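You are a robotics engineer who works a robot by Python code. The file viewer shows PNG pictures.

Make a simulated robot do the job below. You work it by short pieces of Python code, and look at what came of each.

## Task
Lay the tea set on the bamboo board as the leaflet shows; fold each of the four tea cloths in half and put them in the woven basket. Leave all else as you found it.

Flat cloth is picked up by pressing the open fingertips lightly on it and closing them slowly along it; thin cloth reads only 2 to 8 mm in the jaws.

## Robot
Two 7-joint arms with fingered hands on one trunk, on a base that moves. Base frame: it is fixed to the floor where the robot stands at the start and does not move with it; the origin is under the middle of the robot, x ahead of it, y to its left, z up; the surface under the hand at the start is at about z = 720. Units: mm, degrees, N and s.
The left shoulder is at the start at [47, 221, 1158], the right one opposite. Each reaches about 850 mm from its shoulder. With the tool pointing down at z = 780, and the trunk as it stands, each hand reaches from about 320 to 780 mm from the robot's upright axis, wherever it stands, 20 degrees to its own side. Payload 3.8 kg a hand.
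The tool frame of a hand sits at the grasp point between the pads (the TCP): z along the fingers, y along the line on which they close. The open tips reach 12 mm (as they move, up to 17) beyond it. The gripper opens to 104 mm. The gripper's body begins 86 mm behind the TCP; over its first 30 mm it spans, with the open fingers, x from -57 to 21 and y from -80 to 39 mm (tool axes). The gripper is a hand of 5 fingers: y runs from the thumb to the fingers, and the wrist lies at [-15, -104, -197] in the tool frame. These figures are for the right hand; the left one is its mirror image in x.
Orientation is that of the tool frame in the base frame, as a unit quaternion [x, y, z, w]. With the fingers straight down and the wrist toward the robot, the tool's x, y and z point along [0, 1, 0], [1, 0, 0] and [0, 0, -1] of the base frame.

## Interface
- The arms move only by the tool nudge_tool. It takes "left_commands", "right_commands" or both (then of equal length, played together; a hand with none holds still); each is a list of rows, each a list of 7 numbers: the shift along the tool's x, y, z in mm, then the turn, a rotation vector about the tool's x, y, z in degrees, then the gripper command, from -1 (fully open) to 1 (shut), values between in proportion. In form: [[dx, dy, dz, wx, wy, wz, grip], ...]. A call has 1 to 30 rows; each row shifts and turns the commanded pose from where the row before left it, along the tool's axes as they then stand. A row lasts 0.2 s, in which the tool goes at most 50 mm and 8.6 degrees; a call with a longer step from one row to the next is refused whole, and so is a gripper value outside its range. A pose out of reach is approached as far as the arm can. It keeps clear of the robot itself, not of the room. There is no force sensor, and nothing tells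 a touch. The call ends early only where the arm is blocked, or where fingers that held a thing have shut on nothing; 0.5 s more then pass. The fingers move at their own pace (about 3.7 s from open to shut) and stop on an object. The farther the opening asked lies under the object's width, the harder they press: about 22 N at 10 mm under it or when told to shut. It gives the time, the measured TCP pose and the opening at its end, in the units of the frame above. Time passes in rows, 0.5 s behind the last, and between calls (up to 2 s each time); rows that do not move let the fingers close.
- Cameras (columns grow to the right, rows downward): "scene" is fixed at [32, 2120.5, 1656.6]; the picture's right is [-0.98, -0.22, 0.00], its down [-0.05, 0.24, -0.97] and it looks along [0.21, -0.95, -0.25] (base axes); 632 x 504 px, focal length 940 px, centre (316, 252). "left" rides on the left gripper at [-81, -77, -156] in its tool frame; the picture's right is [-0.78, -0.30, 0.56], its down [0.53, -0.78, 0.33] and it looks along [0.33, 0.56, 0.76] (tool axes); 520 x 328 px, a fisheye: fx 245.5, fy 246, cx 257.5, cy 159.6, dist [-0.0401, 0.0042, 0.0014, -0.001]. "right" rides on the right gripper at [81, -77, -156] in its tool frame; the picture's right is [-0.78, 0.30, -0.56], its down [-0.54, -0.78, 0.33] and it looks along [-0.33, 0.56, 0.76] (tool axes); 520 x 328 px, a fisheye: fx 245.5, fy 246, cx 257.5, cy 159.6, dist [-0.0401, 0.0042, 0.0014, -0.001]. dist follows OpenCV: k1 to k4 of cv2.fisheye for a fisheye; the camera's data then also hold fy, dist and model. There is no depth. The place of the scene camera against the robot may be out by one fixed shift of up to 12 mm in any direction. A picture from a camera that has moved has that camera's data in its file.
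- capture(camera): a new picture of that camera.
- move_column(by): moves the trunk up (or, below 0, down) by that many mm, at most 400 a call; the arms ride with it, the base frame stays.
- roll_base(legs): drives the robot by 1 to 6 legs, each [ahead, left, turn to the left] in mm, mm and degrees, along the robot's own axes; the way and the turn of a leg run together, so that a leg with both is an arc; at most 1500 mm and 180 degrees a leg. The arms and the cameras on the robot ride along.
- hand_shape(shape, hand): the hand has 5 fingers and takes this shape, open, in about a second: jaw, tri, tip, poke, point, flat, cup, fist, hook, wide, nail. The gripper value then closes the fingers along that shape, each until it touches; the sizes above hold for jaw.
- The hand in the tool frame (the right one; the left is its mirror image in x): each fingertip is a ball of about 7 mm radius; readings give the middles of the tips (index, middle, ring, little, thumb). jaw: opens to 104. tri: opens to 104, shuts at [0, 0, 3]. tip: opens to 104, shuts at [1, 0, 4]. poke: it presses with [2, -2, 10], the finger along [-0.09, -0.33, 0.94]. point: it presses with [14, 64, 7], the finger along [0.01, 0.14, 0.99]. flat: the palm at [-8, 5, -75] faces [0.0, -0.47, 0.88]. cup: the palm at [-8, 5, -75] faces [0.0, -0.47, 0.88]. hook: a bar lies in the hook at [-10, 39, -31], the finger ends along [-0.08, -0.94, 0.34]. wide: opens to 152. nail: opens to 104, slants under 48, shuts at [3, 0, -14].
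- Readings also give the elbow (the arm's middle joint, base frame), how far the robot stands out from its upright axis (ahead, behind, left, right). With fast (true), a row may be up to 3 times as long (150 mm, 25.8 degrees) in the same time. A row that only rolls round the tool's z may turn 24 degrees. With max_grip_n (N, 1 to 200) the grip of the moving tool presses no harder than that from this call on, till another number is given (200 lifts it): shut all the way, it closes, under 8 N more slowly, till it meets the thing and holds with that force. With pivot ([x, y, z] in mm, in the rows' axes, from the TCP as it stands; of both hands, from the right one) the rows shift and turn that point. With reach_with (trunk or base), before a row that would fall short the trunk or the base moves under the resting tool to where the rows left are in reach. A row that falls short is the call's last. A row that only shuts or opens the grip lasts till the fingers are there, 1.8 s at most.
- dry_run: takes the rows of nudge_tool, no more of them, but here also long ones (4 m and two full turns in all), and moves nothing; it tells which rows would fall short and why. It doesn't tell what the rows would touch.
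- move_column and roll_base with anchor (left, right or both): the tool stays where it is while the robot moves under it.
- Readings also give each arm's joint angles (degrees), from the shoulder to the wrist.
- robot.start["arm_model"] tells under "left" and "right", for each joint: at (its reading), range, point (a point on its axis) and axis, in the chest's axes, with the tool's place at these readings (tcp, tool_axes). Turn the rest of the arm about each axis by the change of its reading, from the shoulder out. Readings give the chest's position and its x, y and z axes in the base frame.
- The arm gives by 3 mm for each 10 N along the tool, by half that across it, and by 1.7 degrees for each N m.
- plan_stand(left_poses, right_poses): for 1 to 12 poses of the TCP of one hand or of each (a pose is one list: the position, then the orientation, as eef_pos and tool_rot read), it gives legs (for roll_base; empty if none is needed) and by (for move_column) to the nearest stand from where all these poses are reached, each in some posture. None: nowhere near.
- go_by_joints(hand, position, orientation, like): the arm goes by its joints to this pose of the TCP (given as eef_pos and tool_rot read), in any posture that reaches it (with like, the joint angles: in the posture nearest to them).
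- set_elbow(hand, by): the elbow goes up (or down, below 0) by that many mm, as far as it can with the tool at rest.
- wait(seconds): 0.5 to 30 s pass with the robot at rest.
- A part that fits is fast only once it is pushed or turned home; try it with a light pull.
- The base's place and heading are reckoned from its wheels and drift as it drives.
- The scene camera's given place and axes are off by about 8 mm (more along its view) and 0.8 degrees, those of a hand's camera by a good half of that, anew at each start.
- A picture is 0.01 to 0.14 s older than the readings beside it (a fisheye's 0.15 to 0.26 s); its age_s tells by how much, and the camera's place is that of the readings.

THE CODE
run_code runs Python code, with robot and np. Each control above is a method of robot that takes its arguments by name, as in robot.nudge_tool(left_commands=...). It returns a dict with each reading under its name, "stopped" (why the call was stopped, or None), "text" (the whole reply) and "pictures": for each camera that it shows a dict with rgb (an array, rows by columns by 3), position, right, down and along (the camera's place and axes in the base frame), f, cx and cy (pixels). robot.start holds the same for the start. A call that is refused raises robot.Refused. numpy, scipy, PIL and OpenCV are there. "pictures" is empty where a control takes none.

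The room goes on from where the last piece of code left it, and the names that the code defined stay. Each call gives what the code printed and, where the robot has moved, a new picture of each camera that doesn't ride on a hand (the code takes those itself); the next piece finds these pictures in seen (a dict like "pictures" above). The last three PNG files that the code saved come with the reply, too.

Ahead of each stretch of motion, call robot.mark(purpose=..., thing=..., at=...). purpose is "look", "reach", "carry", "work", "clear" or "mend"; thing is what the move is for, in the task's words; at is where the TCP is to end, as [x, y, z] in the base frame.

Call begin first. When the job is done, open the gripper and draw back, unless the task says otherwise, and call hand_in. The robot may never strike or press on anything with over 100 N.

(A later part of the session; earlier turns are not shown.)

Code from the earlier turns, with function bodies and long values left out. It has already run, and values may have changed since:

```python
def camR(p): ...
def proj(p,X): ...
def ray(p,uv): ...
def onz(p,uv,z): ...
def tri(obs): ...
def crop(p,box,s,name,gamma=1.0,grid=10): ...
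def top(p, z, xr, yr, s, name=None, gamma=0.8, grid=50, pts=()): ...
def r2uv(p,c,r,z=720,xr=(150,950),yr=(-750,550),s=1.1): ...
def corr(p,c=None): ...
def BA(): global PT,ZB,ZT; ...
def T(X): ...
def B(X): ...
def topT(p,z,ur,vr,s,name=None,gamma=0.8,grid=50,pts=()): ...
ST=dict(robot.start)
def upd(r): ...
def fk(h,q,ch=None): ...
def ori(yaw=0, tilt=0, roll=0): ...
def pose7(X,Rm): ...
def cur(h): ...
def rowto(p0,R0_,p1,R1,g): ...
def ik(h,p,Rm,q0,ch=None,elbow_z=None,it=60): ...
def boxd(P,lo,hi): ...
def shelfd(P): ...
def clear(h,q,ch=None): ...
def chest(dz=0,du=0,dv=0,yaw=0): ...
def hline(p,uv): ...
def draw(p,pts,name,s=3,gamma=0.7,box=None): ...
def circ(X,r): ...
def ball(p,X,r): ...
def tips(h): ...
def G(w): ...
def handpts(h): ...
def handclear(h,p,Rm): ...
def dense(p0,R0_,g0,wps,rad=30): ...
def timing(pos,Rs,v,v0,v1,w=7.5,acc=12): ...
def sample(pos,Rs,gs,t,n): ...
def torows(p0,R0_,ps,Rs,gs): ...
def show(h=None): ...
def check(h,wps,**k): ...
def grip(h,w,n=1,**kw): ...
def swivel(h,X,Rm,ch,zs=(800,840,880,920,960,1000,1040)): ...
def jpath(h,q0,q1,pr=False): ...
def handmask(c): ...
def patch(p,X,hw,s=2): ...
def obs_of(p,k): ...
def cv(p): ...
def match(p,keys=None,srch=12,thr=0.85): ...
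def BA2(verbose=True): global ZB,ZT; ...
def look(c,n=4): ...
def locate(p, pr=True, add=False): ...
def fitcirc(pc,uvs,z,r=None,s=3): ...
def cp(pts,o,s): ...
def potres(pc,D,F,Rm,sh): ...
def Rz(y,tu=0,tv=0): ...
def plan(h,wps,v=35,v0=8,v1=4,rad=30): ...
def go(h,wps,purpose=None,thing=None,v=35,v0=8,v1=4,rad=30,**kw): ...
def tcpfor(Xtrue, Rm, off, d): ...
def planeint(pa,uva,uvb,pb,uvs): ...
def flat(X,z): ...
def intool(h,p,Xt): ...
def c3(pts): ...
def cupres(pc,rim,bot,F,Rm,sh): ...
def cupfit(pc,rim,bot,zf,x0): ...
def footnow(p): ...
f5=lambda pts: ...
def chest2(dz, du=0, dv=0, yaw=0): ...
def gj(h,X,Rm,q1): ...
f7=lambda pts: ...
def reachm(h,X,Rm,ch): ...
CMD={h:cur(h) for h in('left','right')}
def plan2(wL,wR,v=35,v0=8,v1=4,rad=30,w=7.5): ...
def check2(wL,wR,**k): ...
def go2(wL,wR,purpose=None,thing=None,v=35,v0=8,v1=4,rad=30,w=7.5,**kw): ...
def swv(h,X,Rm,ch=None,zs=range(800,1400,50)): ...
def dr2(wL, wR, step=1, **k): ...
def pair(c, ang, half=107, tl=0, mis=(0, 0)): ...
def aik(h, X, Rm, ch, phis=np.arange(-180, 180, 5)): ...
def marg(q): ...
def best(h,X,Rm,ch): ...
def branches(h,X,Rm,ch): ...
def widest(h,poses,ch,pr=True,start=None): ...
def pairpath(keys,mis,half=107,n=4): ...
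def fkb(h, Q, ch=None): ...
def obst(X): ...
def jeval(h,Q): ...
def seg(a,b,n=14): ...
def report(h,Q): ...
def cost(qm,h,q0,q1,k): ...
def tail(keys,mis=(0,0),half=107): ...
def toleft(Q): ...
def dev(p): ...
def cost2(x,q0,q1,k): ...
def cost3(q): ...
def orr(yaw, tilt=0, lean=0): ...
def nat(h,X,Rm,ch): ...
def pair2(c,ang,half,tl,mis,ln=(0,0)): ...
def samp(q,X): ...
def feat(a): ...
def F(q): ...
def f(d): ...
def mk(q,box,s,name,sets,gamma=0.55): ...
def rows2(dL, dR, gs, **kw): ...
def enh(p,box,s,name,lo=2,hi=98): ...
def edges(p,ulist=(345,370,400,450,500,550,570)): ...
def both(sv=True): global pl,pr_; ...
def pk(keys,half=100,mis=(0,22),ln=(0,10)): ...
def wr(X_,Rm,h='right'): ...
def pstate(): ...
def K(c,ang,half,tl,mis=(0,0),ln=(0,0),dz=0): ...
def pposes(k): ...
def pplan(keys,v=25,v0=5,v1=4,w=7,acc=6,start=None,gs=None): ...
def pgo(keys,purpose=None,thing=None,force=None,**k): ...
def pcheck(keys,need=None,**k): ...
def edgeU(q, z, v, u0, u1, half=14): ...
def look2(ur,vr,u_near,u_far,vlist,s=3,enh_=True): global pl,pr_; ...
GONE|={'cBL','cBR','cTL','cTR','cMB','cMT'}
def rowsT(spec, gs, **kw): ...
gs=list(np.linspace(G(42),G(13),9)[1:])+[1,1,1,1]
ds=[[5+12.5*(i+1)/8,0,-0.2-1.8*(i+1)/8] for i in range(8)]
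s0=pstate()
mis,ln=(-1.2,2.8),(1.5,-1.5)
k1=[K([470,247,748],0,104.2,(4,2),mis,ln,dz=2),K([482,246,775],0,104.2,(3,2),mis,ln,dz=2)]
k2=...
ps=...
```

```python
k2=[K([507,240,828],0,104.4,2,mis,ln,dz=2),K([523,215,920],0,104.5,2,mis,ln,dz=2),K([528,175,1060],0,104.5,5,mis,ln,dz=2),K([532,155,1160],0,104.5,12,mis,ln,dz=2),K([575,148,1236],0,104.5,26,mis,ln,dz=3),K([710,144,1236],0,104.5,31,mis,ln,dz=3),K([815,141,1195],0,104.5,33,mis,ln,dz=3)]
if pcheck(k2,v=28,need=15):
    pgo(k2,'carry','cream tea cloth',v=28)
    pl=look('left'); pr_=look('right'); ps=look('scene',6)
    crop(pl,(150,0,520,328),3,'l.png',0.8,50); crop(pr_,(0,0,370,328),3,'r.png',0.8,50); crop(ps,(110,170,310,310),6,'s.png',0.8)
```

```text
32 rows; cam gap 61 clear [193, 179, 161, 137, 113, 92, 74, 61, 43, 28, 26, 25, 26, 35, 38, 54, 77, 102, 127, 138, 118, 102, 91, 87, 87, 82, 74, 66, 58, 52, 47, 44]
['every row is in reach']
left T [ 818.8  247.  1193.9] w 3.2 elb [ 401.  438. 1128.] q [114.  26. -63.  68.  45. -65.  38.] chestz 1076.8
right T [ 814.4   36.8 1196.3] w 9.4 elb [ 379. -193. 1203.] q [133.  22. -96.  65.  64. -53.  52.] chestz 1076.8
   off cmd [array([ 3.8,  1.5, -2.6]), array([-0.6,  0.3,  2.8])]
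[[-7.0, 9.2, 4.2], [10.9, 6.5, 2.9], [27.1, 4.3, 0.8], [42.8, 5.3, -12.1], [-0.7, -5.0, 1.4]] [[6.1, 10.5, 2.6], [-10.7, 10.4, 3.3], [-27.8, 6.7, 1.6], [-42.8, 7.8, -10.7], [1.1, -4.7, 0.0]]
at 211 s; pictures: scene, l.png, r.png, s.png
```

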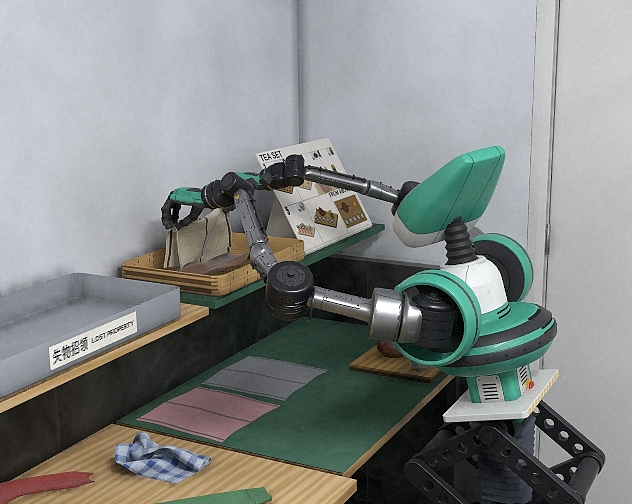

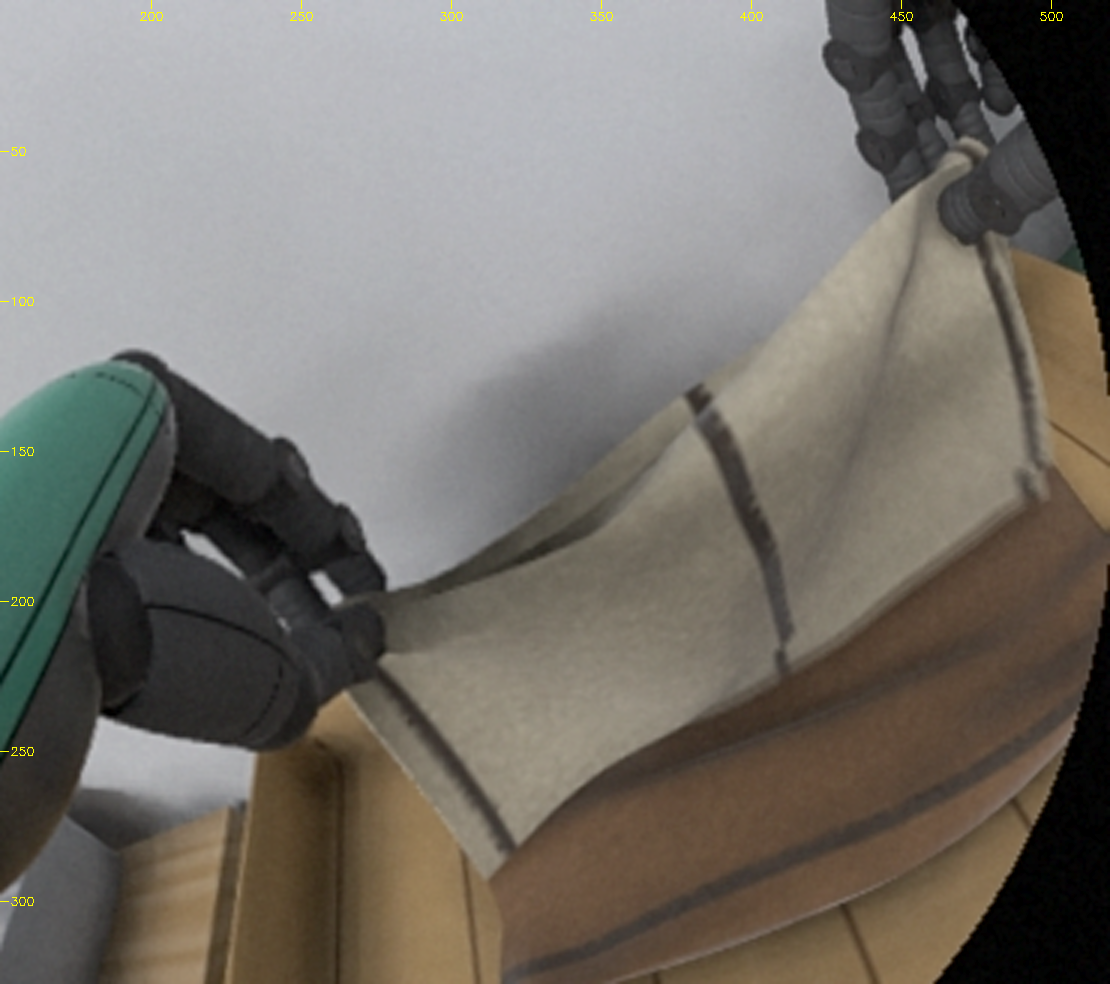

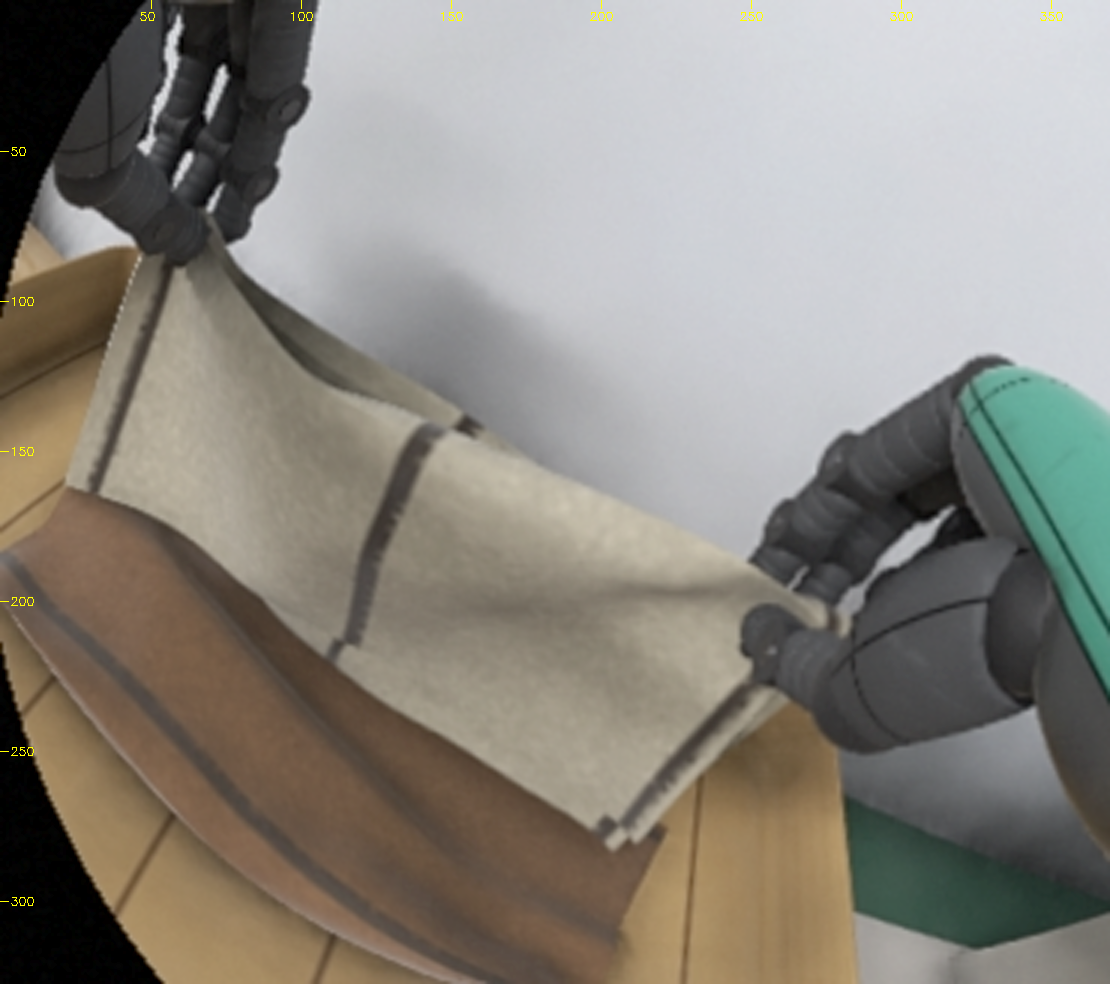

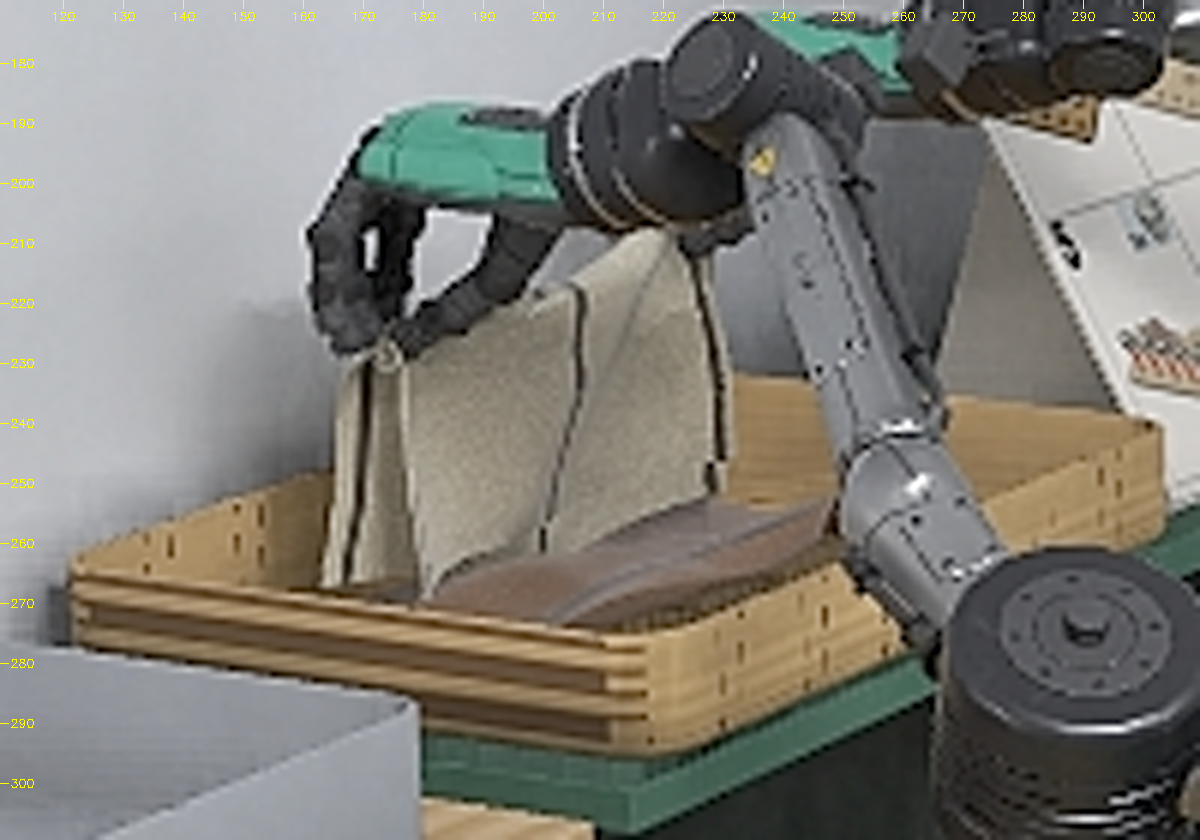

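```python
CMD['left']=(CMD['left'][0]+B([3,0,-1]),CMD['left'][1])
k3=[K([838,141,1176],0,104.5,34,mis,ln,dz=3),K([810,141,1148],0,104.5,31,mis,ln,dz=3),K([775,141,1120],0,104.5,27,mis,ln,dz=3),K([748,141,1103],0,104.5,24,mis,ln,dz=3),K([736,141,1098],0,104.5,23,mis,ln,dz=3)]
if pcheck(k3,v=14):
    pgo(k3,'carry','cream tea cloth',v=14)
    pl=look('left'); pr_=look('right'); ps=look('scene',6)
    crop(pl,(150,0,520,328),3,'l.png',0.8,50); crop(pr_,(0,0,370,328),3,'r.png',0.8,50); crop(ps,(110,170,310,310),6,'s.png',0.8)
```

```text
13 rows; cam gap 65 clear [40, 33, 20, 11, 4, -4, -9, -9, -9, -9, -9, -9, -9]
['every row is in reach']
left T [ 736.2  247.2 1098.6] w 3.2 elb [ 376.  497. 1090.] q [106.  39. -64.  94.  48. -76.  49.] chestz 1078.0
right T [ 736.2   36.9 1099. ] w 9.4 elb [ 361. -246. 1190.] q [ 132.   34. -100.   91.   62.  -62.   65.] chestz 1078.0
   off cmd [array([ 0.2,  1.7, -0.9]), array([0.2, 0.4, 2.5])]
[[-6.5, 9.5, 3.7], [11.2, 5.8, 2.8], [27.1, 4.3, 0.8], [42.8, 5.3, -12.1], [-0.7, -5.0, 1.4]] [[6.1, 10.5, 2.6], [-10.7, 10.4, 3.3], [-27.8, 6.7, 1.6], [-42.8, 7.8, -10.7], [1.1, -4.7, 0.0]]
at 215 s; pictures: scene, l.png, r.png, s.png
```

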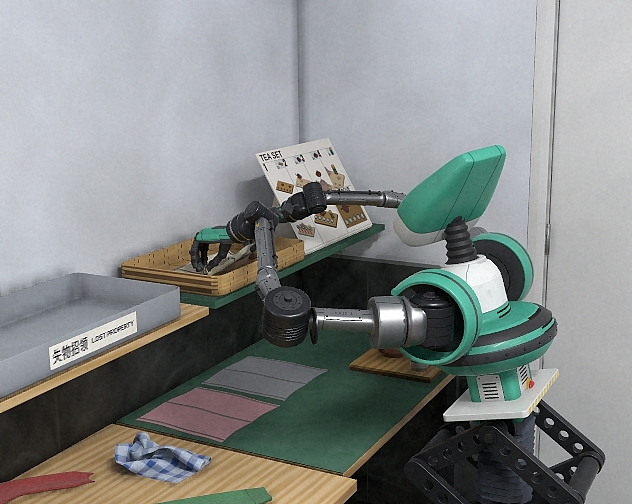

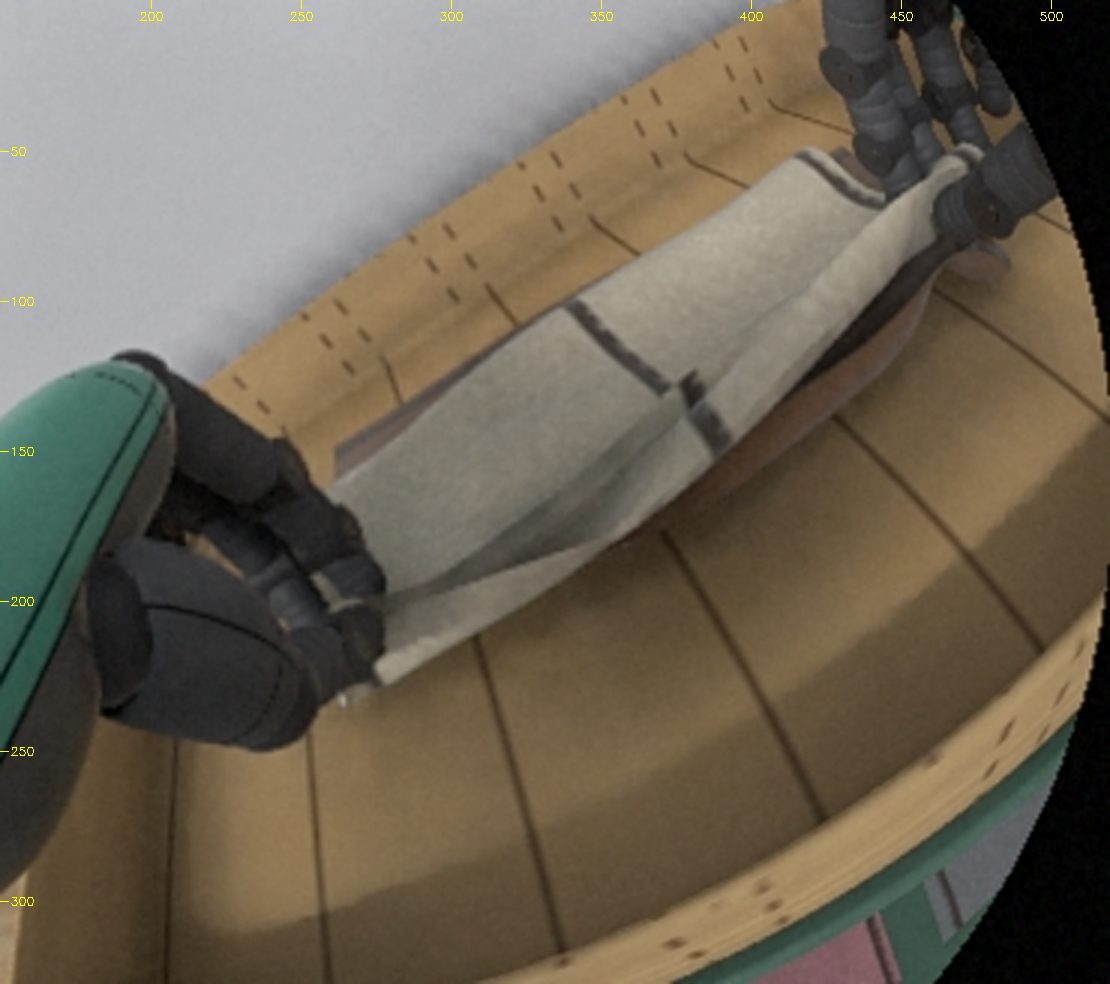

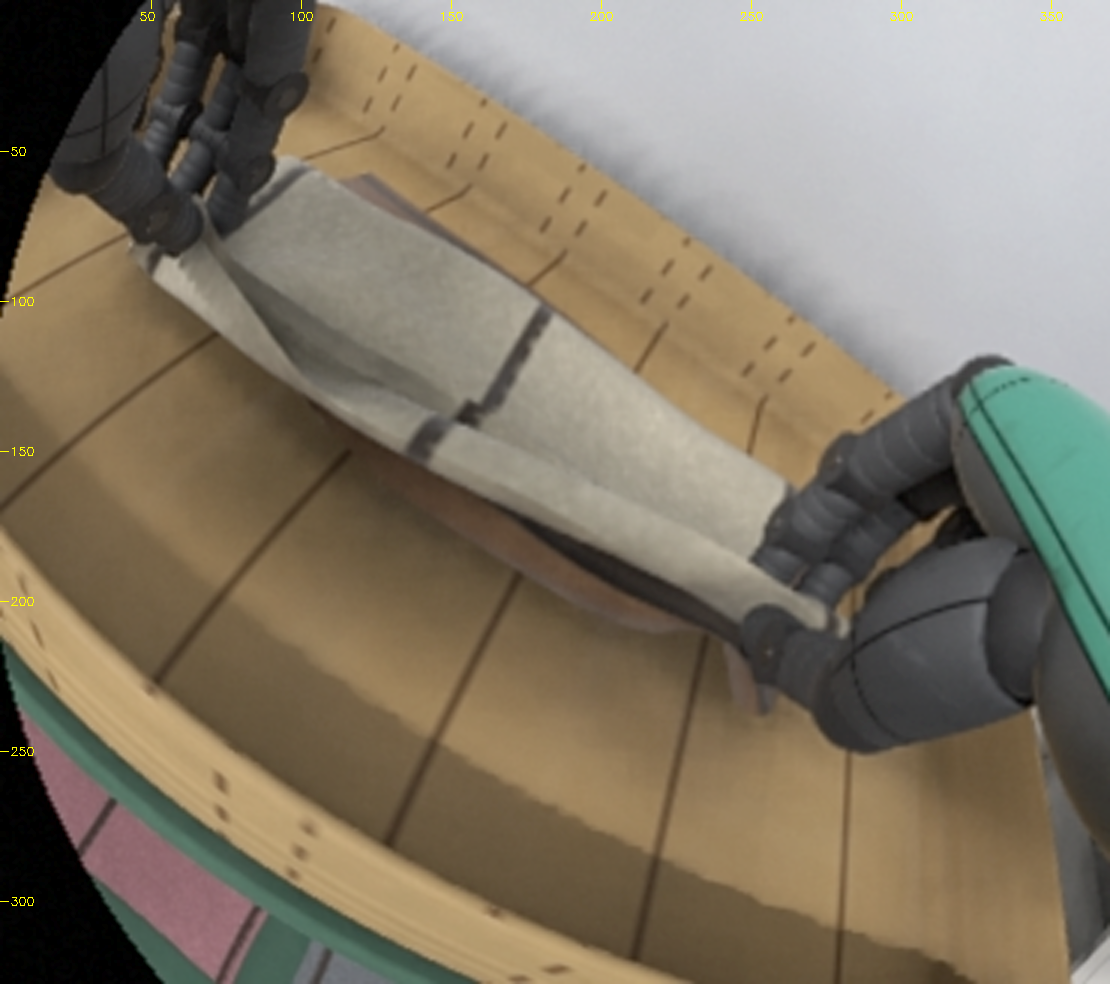

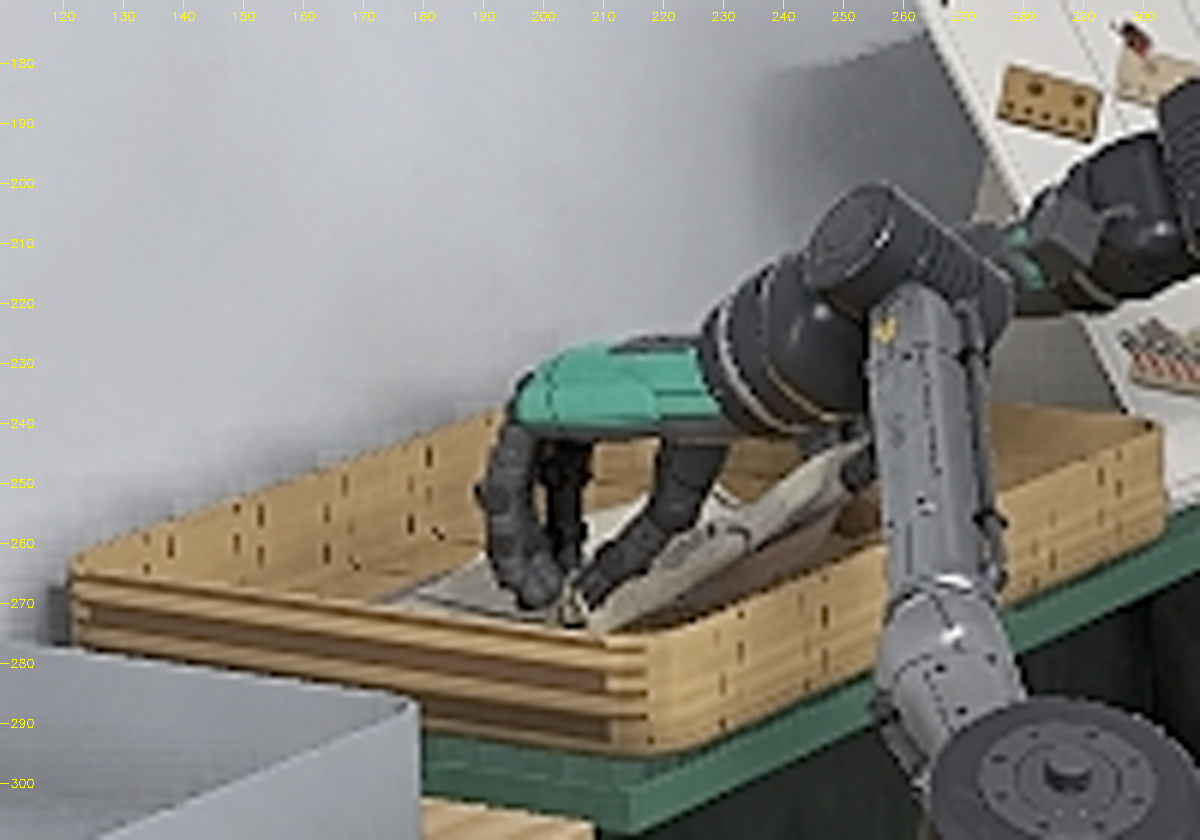

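```python
k4=[K([730,141,1098],0,104.5,20,mis,ln,dz=3),K([729,141,1103],0,104.5,16,mis,ln,dz=3),K([729,141,1114],0,104.5,12,mis,ln,dz=3)]
pgo(k4,'clear','cream tea cloth',v=2.4,v0=2,v1=2,w=1.4,gs=[G(14),G(34),G(58)])
pl=look('left'); pr_=look('right'); ps=look('scene',6)
topT(corr(pl),1072,(660,930),(-30,330),3,'l.png',0.9); topT(corr(pr_),1072,(660,930),(-30,330),3,'r.png',0.9); crop(ps,(140,220,280,300),8,'s.png',0.8)
```

```text
left T [ 729.6  246.5 1114.4] w 56.2 elb [ 388.  470. 1113.] q [110.  33. -63.  82.  58. -85.  42.] chestz 1078.0
right T [ 728.8   38.3 1114.5] w 55.4 elb [ 369. -222. 1199.] q [133.  28. -95.  79.  77. -70.  52.] chestz 1078.0
   off cmd [array([ 0.6,  1. , -1.1]), array([-0.2,  1.8,  2. ])]
[[-6.3, 36.3, 3.7], [11.3, 36.5, 3.4], [27.8, 35.6, -0.1], [42.1, 38.3, -12.0], [1.1, -36.6, 3.0]] [[5.4, 35.0, 3.4], [-10.7, 35.5, 3.9], [-28.1, 35.6, 1.5], [-42.6, 37.8, -11.7], [-0.3, -36.7, 3.2]]
at 217 s; pictures: scene, l.png, r.png, s.png
```

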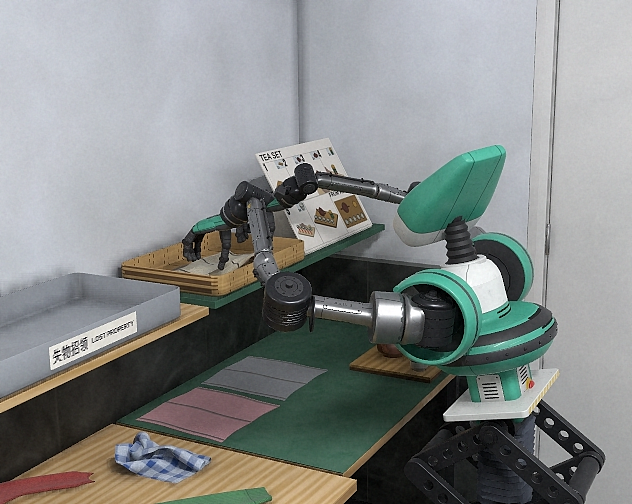

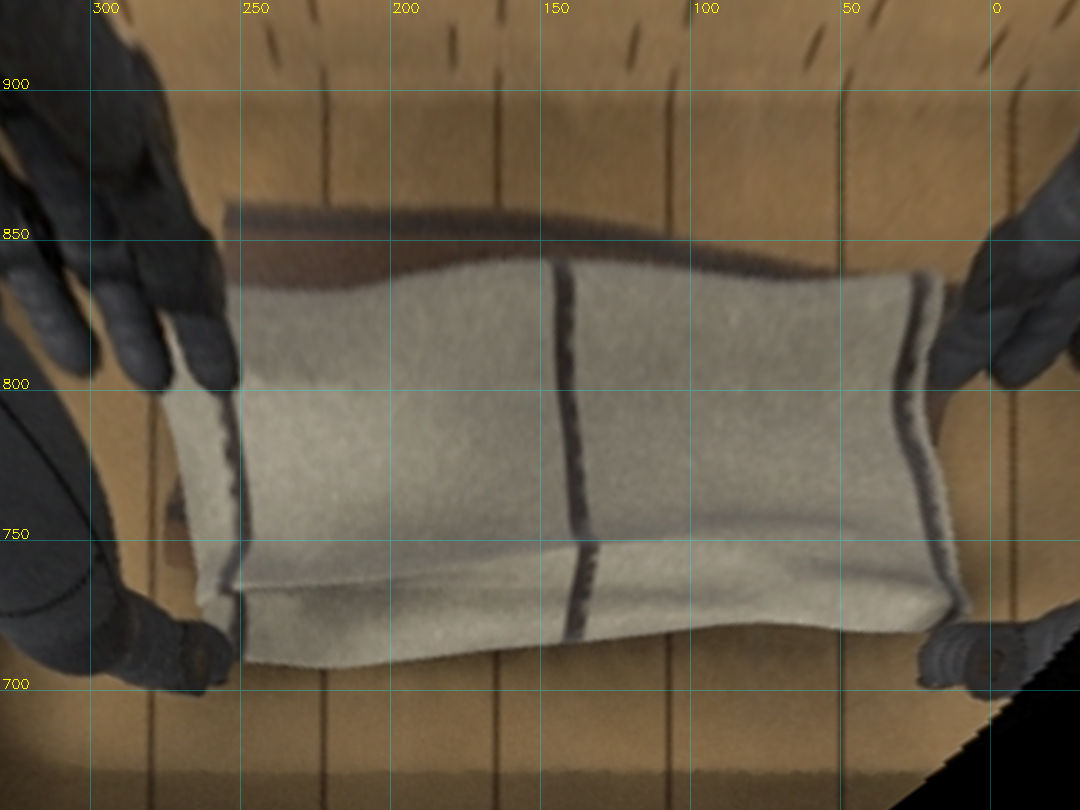

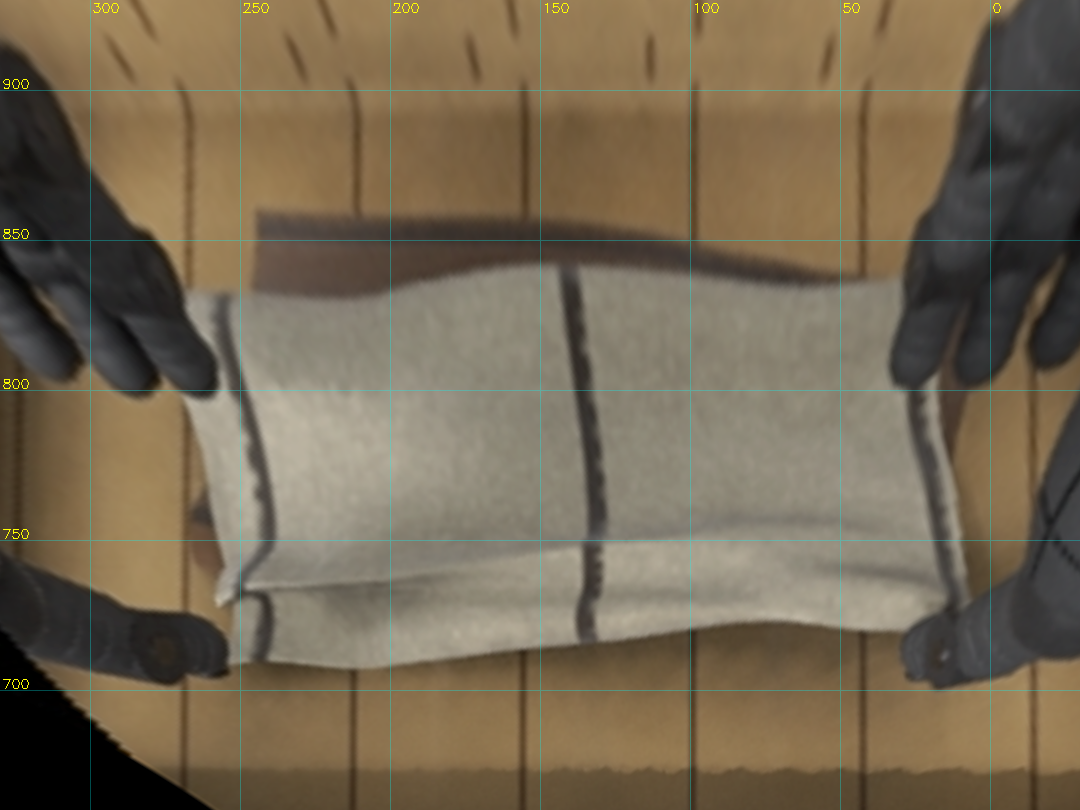

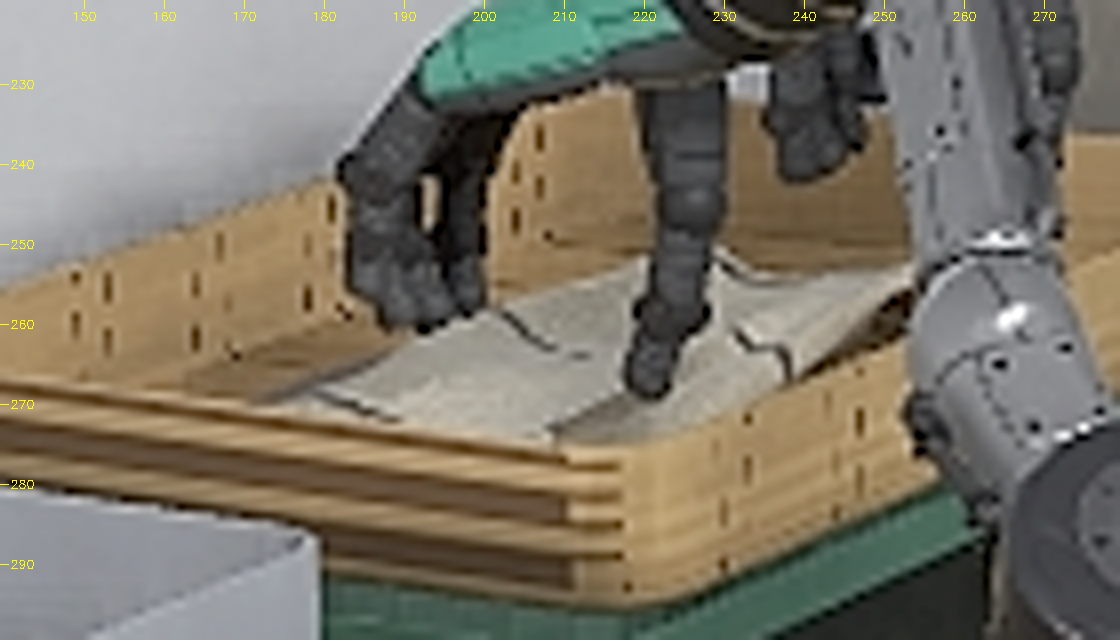

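```python
SH={'left':np.array([131,336,1070.]),'right':np.array([131,-106,1070.])}
for h in CMD:
    w_=wr(T(cur(h)[0]),cur(h)[1],h); e=T(ST[h+'_elbow']); print(h,np.linalg.norm(e-SH[h]),np.linalg.norm(e-w_))
def forearm(h,X_,Rm,L1=297,L2=336):
    w_=wr(X_,Rm,h); d=w_-SH[h]; D_=np.linalg.norm(d); n=d/D_; a=(L1**2-L2**2+D_**2)/(2*D_); rr=np.sqrt(max(L1**2-a*a,0))
    e1=np.cross(n,[0,0,1.]); e1/=np.linalg.norm(e1); e2=np.cross(e1,n); out=[]
    for ph in np.radians([-90,-60,-30,0,30,60,90]):
        e=SH[h]+n*a+rr*(np.cos(ph)*e2+np.sin(ph)*e1); P_=e+np.linspace(0,1,30)[:,None]*(w_-e)
        out.append((shelfd(P_)-np.linspace(55,30,30)).min())
    return int(min(out))
mis,ln=(-2,2),(1.5,-1.5)
k5=[K([715,145,1150],0,104,9,mis,ln),K([630,170,1165],0,103,8,mis,ln),K([535,200,1150],0,103,5,mis,ln),K([520,225,1050],0,103,2,mis,ln),K([525,245,900],0,103,4,mis,ln),K([580,250,800],-1,103,8,mis,ln),K([680,251,765],-2.5,103,5,mis,ln),K([744,251,749],-2.6,103,1.9,mis,ln)]
gs5=[G(54)]*8
pcheck(k5,v=40,acc=10,gs=gs5)
rows,D=pplan(k5,v=40,acc=10); print([[forearm(h,*d[i]) for d in D] for i,h in enumerate(('left','right'))])
```

```text
left 293.2959627875397 329.86195881373146
right 294.65077559686074 330.1435572807501
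24 rows; cam gap 58 clear [-6, 15, 31, 47, 55, 51, 49, 42, 42, 33, 32, 39, 64, 82, 103, 125, 119, 102, 87, 71, 64, 63, 64, 65]
['every row is in reach']
[[153, 168, 189, 212, 236, 258, 279, 277, 254, 233, 214, 202, 194, 185, 176, 164, 147, 116, 85, 61, 44, 32, 24, 20], [148, 163, 182, 201, 216, 229, 225, 212, 199, 188, 178, 171, 165, 161, 159, 159, 145, 119, 92, 70, 54, 43, 37, 33]]
at 217 s; pictures: scene
```

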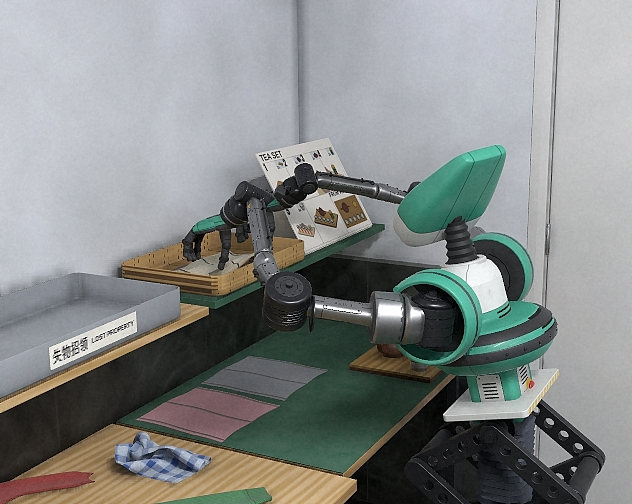

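```python
gs5=[G(58)]+[G(52)]*7
pgo(k5,'reach','pink tea cloth',v=40,acc=10,gs=gs5)
ZP={'left':722.0,'right':720.5}
look2((590,930),(90,410),(600,640),(860,900),(345,300,250,200,160))
for p in(pl,pr_): p['sd']=(4,0.5); locate(p)
```

```text
left T [748.6 354.1 747.1] w 52.2 elb [342. 520. 980.] q [ 78.  45. -73.  76.  55. -49.  32.] chestz 1077.6
right T [740.2 148.5 750.9] w 52.6 elb [ 425. -106. 1051.] q [ 102.    5. -112.   61.   60.  -52.   76.] chestz 1077.6
   off cmd [array([-0.1,  0.2, -1.9]), array([0.8, 0.4, 1.9])]
[[-6.3, 32.4, 4.3], [10.9, 32.7, 3.8], [28.1, 33.3, 1.1], [42.9, 35.4, -11.6], [-0.5, -33.2, 2.7]] [[6.3, 32.7, 3.9], [-10.9, 34.4, 4.4], [-27.5, 34.4, 1.1], [-42.4, 36.1, -11.6], [-0.1, -34.8, 3.5]]
left tips [[780.4, 344.9, 744.1], [782.2, 362.0, 744.0], [715.5, 356.3, 743.3]] [(345, nan, 882.5), (300, nan, 881.75), (250, 620.5, 884.5), (200, nan, 877.5), (160, nan, 870.25)]
right tips [[773.0, 154.6, 748.4], [774.7, 137.5, 747.6], [705.5, 148.7, 746.1]] [(345, nan, 881.75), (300, 626.5, 881.25), (250, 622.25, 884.5), (200, nan, 879.5), (160, nan, 872.25)]
left 1 marks; d [-1.1  0.6 -1.4] [0.05, 0.06, -0.01] rms 0.08
right 3 marks; d [-4.2  9.1  1.8] [0.1, 0.11, -0.46] rms 0.36
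at 223 s; pictures: scene, l.png, r.png
```

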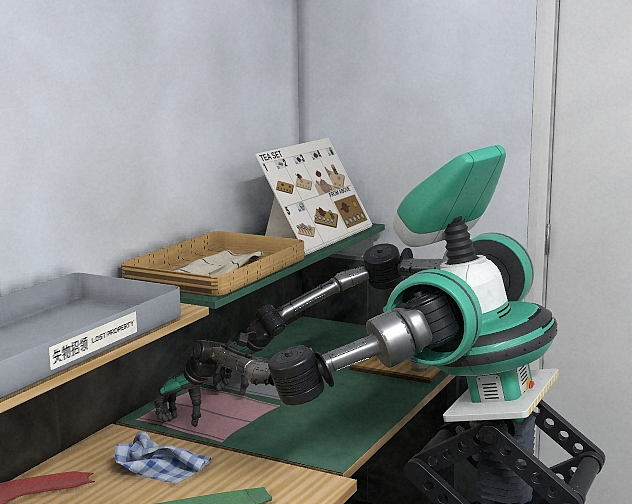

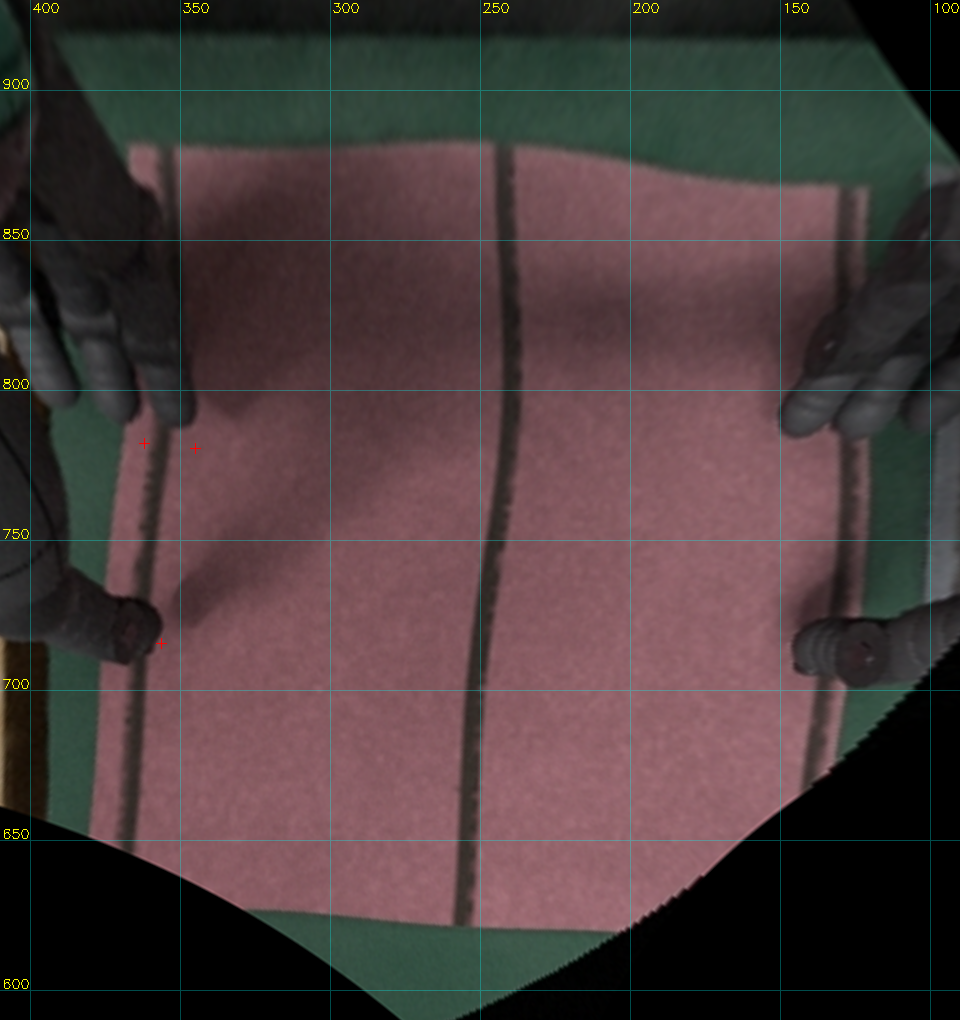

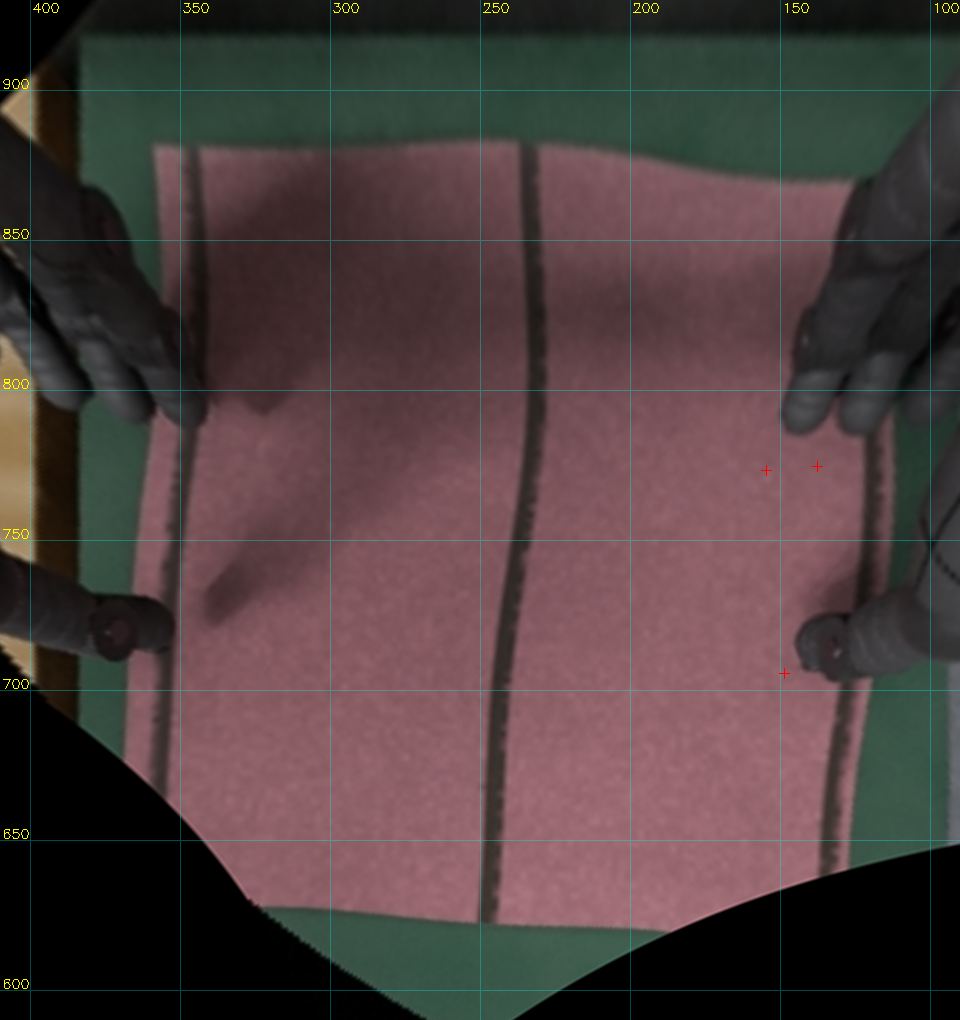

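```python
go2([([750.5,350,740],orr(-4.6,1.9,1.5)),([750.5,350,732.2],None)],[([738,140,737],orr(-0.6,1.6,-1.5)),([738,140,727.8],None)],'reach','pink tea cloth',v=8,v0=5,v1=2,rad=3)
look2((590,930),(90,410),(600,640),(860,900),(345,300,250,200,160))
```

```text
left T [750.4 350.1 735.2] w 51.8 elb [345. 512. 974.] q [ 77.  43. -73.  74.  54. -48.  32.] chestz 1077.9
right T [738.2 140.4 733.3] w 51.8 elb [ 424. -109. 1044.] q [ 101.    5. -114.   60.   60.  -50.   76.] chestz 1077.9
   off cmd [array([-0.1,  0.1,  3. ]), array([0.2, 0.4, 5.5])]
left tips [[782.2, 340.9, 732.1], [784.0, 358.0, 732.1], [716.3, 353.1, 731.1]] [(345, nan, 882.0), (300, nan, 881.75), (250, 620.25, 883.25), (200, nan, 876.75), (160, nan, 869.5)]
right tips [[771.1, 146.6, 730.6], [772.7, 129.4, 729.8], [705.2, 140.8, 728.8]] [(345, nan, 878.5), (300, nan, 878.75), (250, 622.0, 881.75), (200, nan, 877.25), (160, nan, 869.75)]
at 224 s; pictures: scene, l.png, r.png
```

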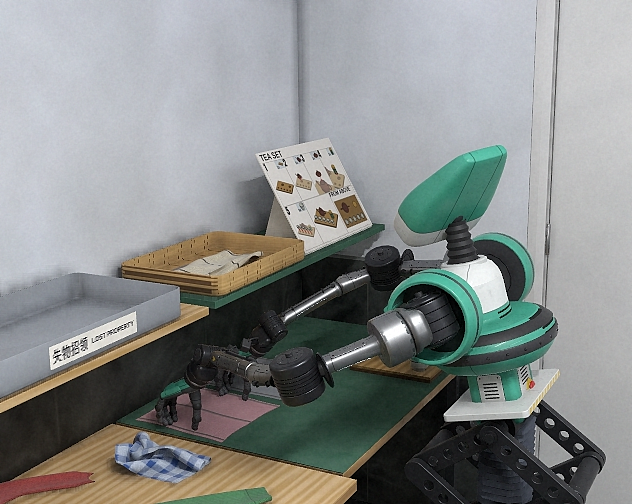

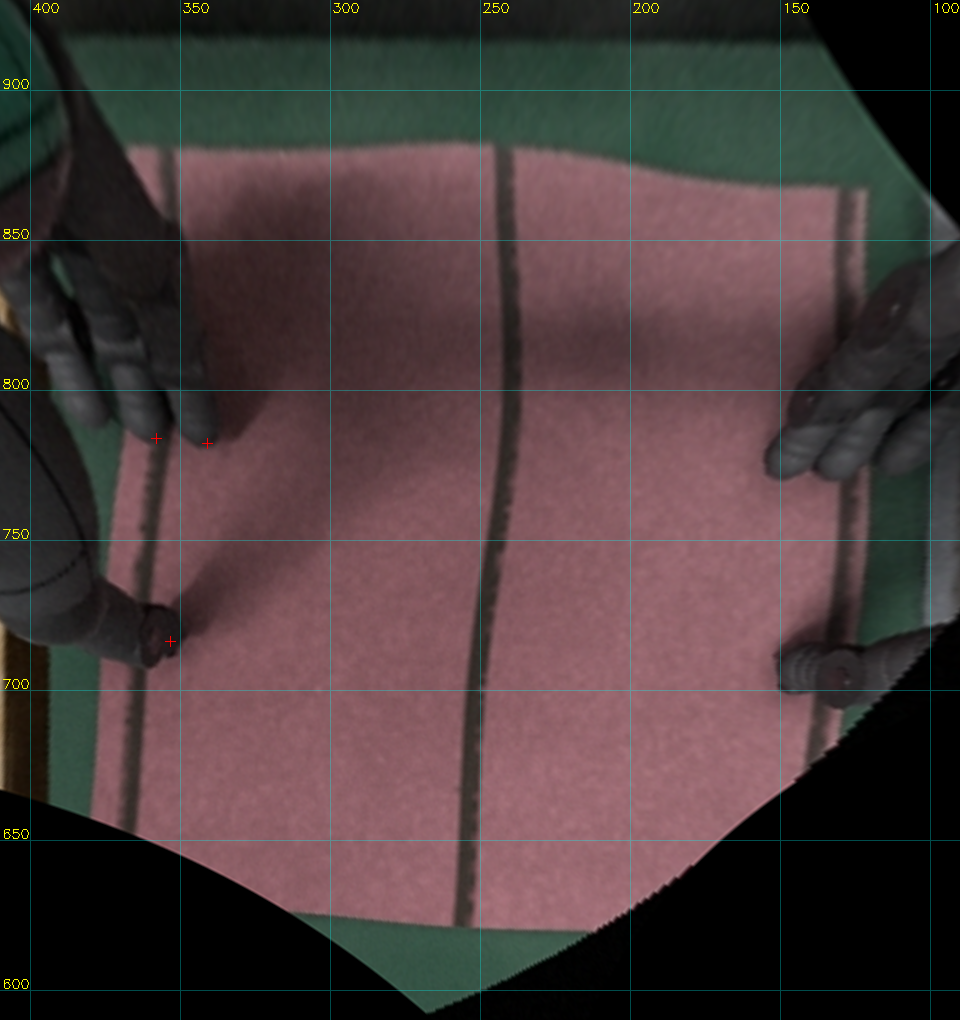

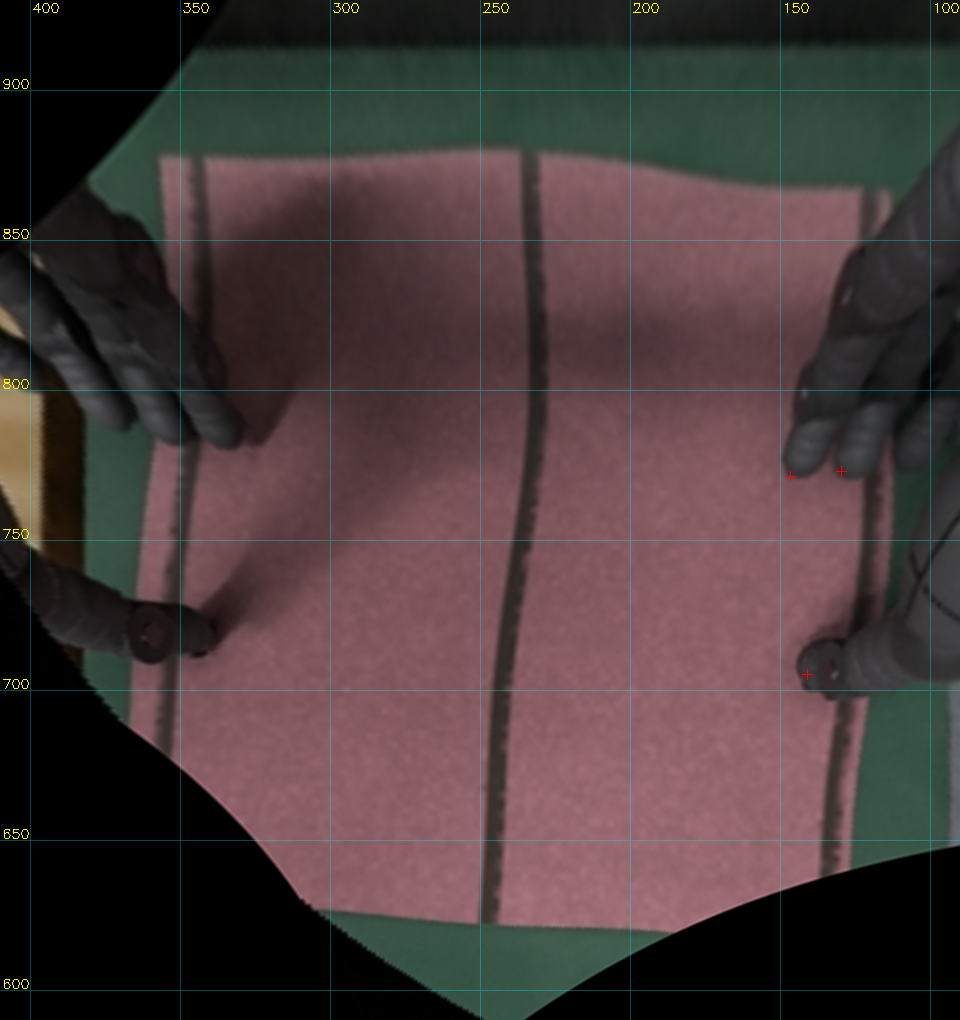

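```python
GONE|={'pBL','pBR','pTL','pTR','pMB','pMT'}
n=6; gs=list(np.linspace(G(52),G(28),n+1)[1:])
def seq(du,dv,z0,z1,n): return [[du*(i+1)/n,dv*(i+1)/n,z0+(z1-z0)*(i+1)/n] for i in range(n)]
robot.mark(purpose='reach',thing='pink tea cloth',at=[float(x) for x in CMD['right'][0]+B([12,0,0])])
r=rowsT({'left':(seq(12,-1,1.7,1.5,n),list(np.linspace(0,.6,n))),'right':(seq(12,0,.6,.4,n),list(np.linspace(0,.8,n)))},gs,max_grip_n=10)
look2((590,930),(90,410),(610,670),(855,900),(345,300,250,200,160))
ps=look('scene',8); enh(ps,(130,380,290,450),7,'s.png',1,99)
```

```text
None
left T [762.7 349.4 733. ] w 27.0 elb [352. 504. 973.] q [ 78.  41. -73.  70.  54. -47.  31.] chestz 1077.5
right T [749.5 140.3 732.5] w 32.0 elb [ 423. -102. 1039.] q [ 100.    4. -113.   57.   60.  -49.   74.] chestz 1077.5
   off cmd [array([ 0.2,  0.4, -0.7]), array([-0.5,  0.3,  4.3])]
[[-5.7, 15.8, 3.1], [10.8, 22.1, 3.0], [27.2, 18.4, -0.5], [42.5, 20.1, -11.7], [-0.9, -10.0, -0.5]] [[5.7, 19.9, 3.0], [-10.8, 21.9, 4.8], [-28.1, 18.3, 0.0], [-43.9, 21.6, -11.8], [0.0, -21.8, 2.0]]
left tips [[778.0, 342.3, 730.6], [785.7, 358.1, 730.6], [752.6, 349.4, 733.1]] [(345, nan, 879.75), (300, nan, 880.75), (250, 649.0, 884.25), (200, nan, 877.5), (160, nan, 871.5)]
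right tips [[769.6, 146.0, 730.5], [771.6, 129.5, 728.4], [727.8, 140.5, 729.6]] [(345, nan, 876.5), (300, nan, 877.5), (250, 651.75, 882.25), (200, nan, 877.5), (160, nan, 871.0)]
at 226 s; pictures: scene, l.png, r.png, s.png
```

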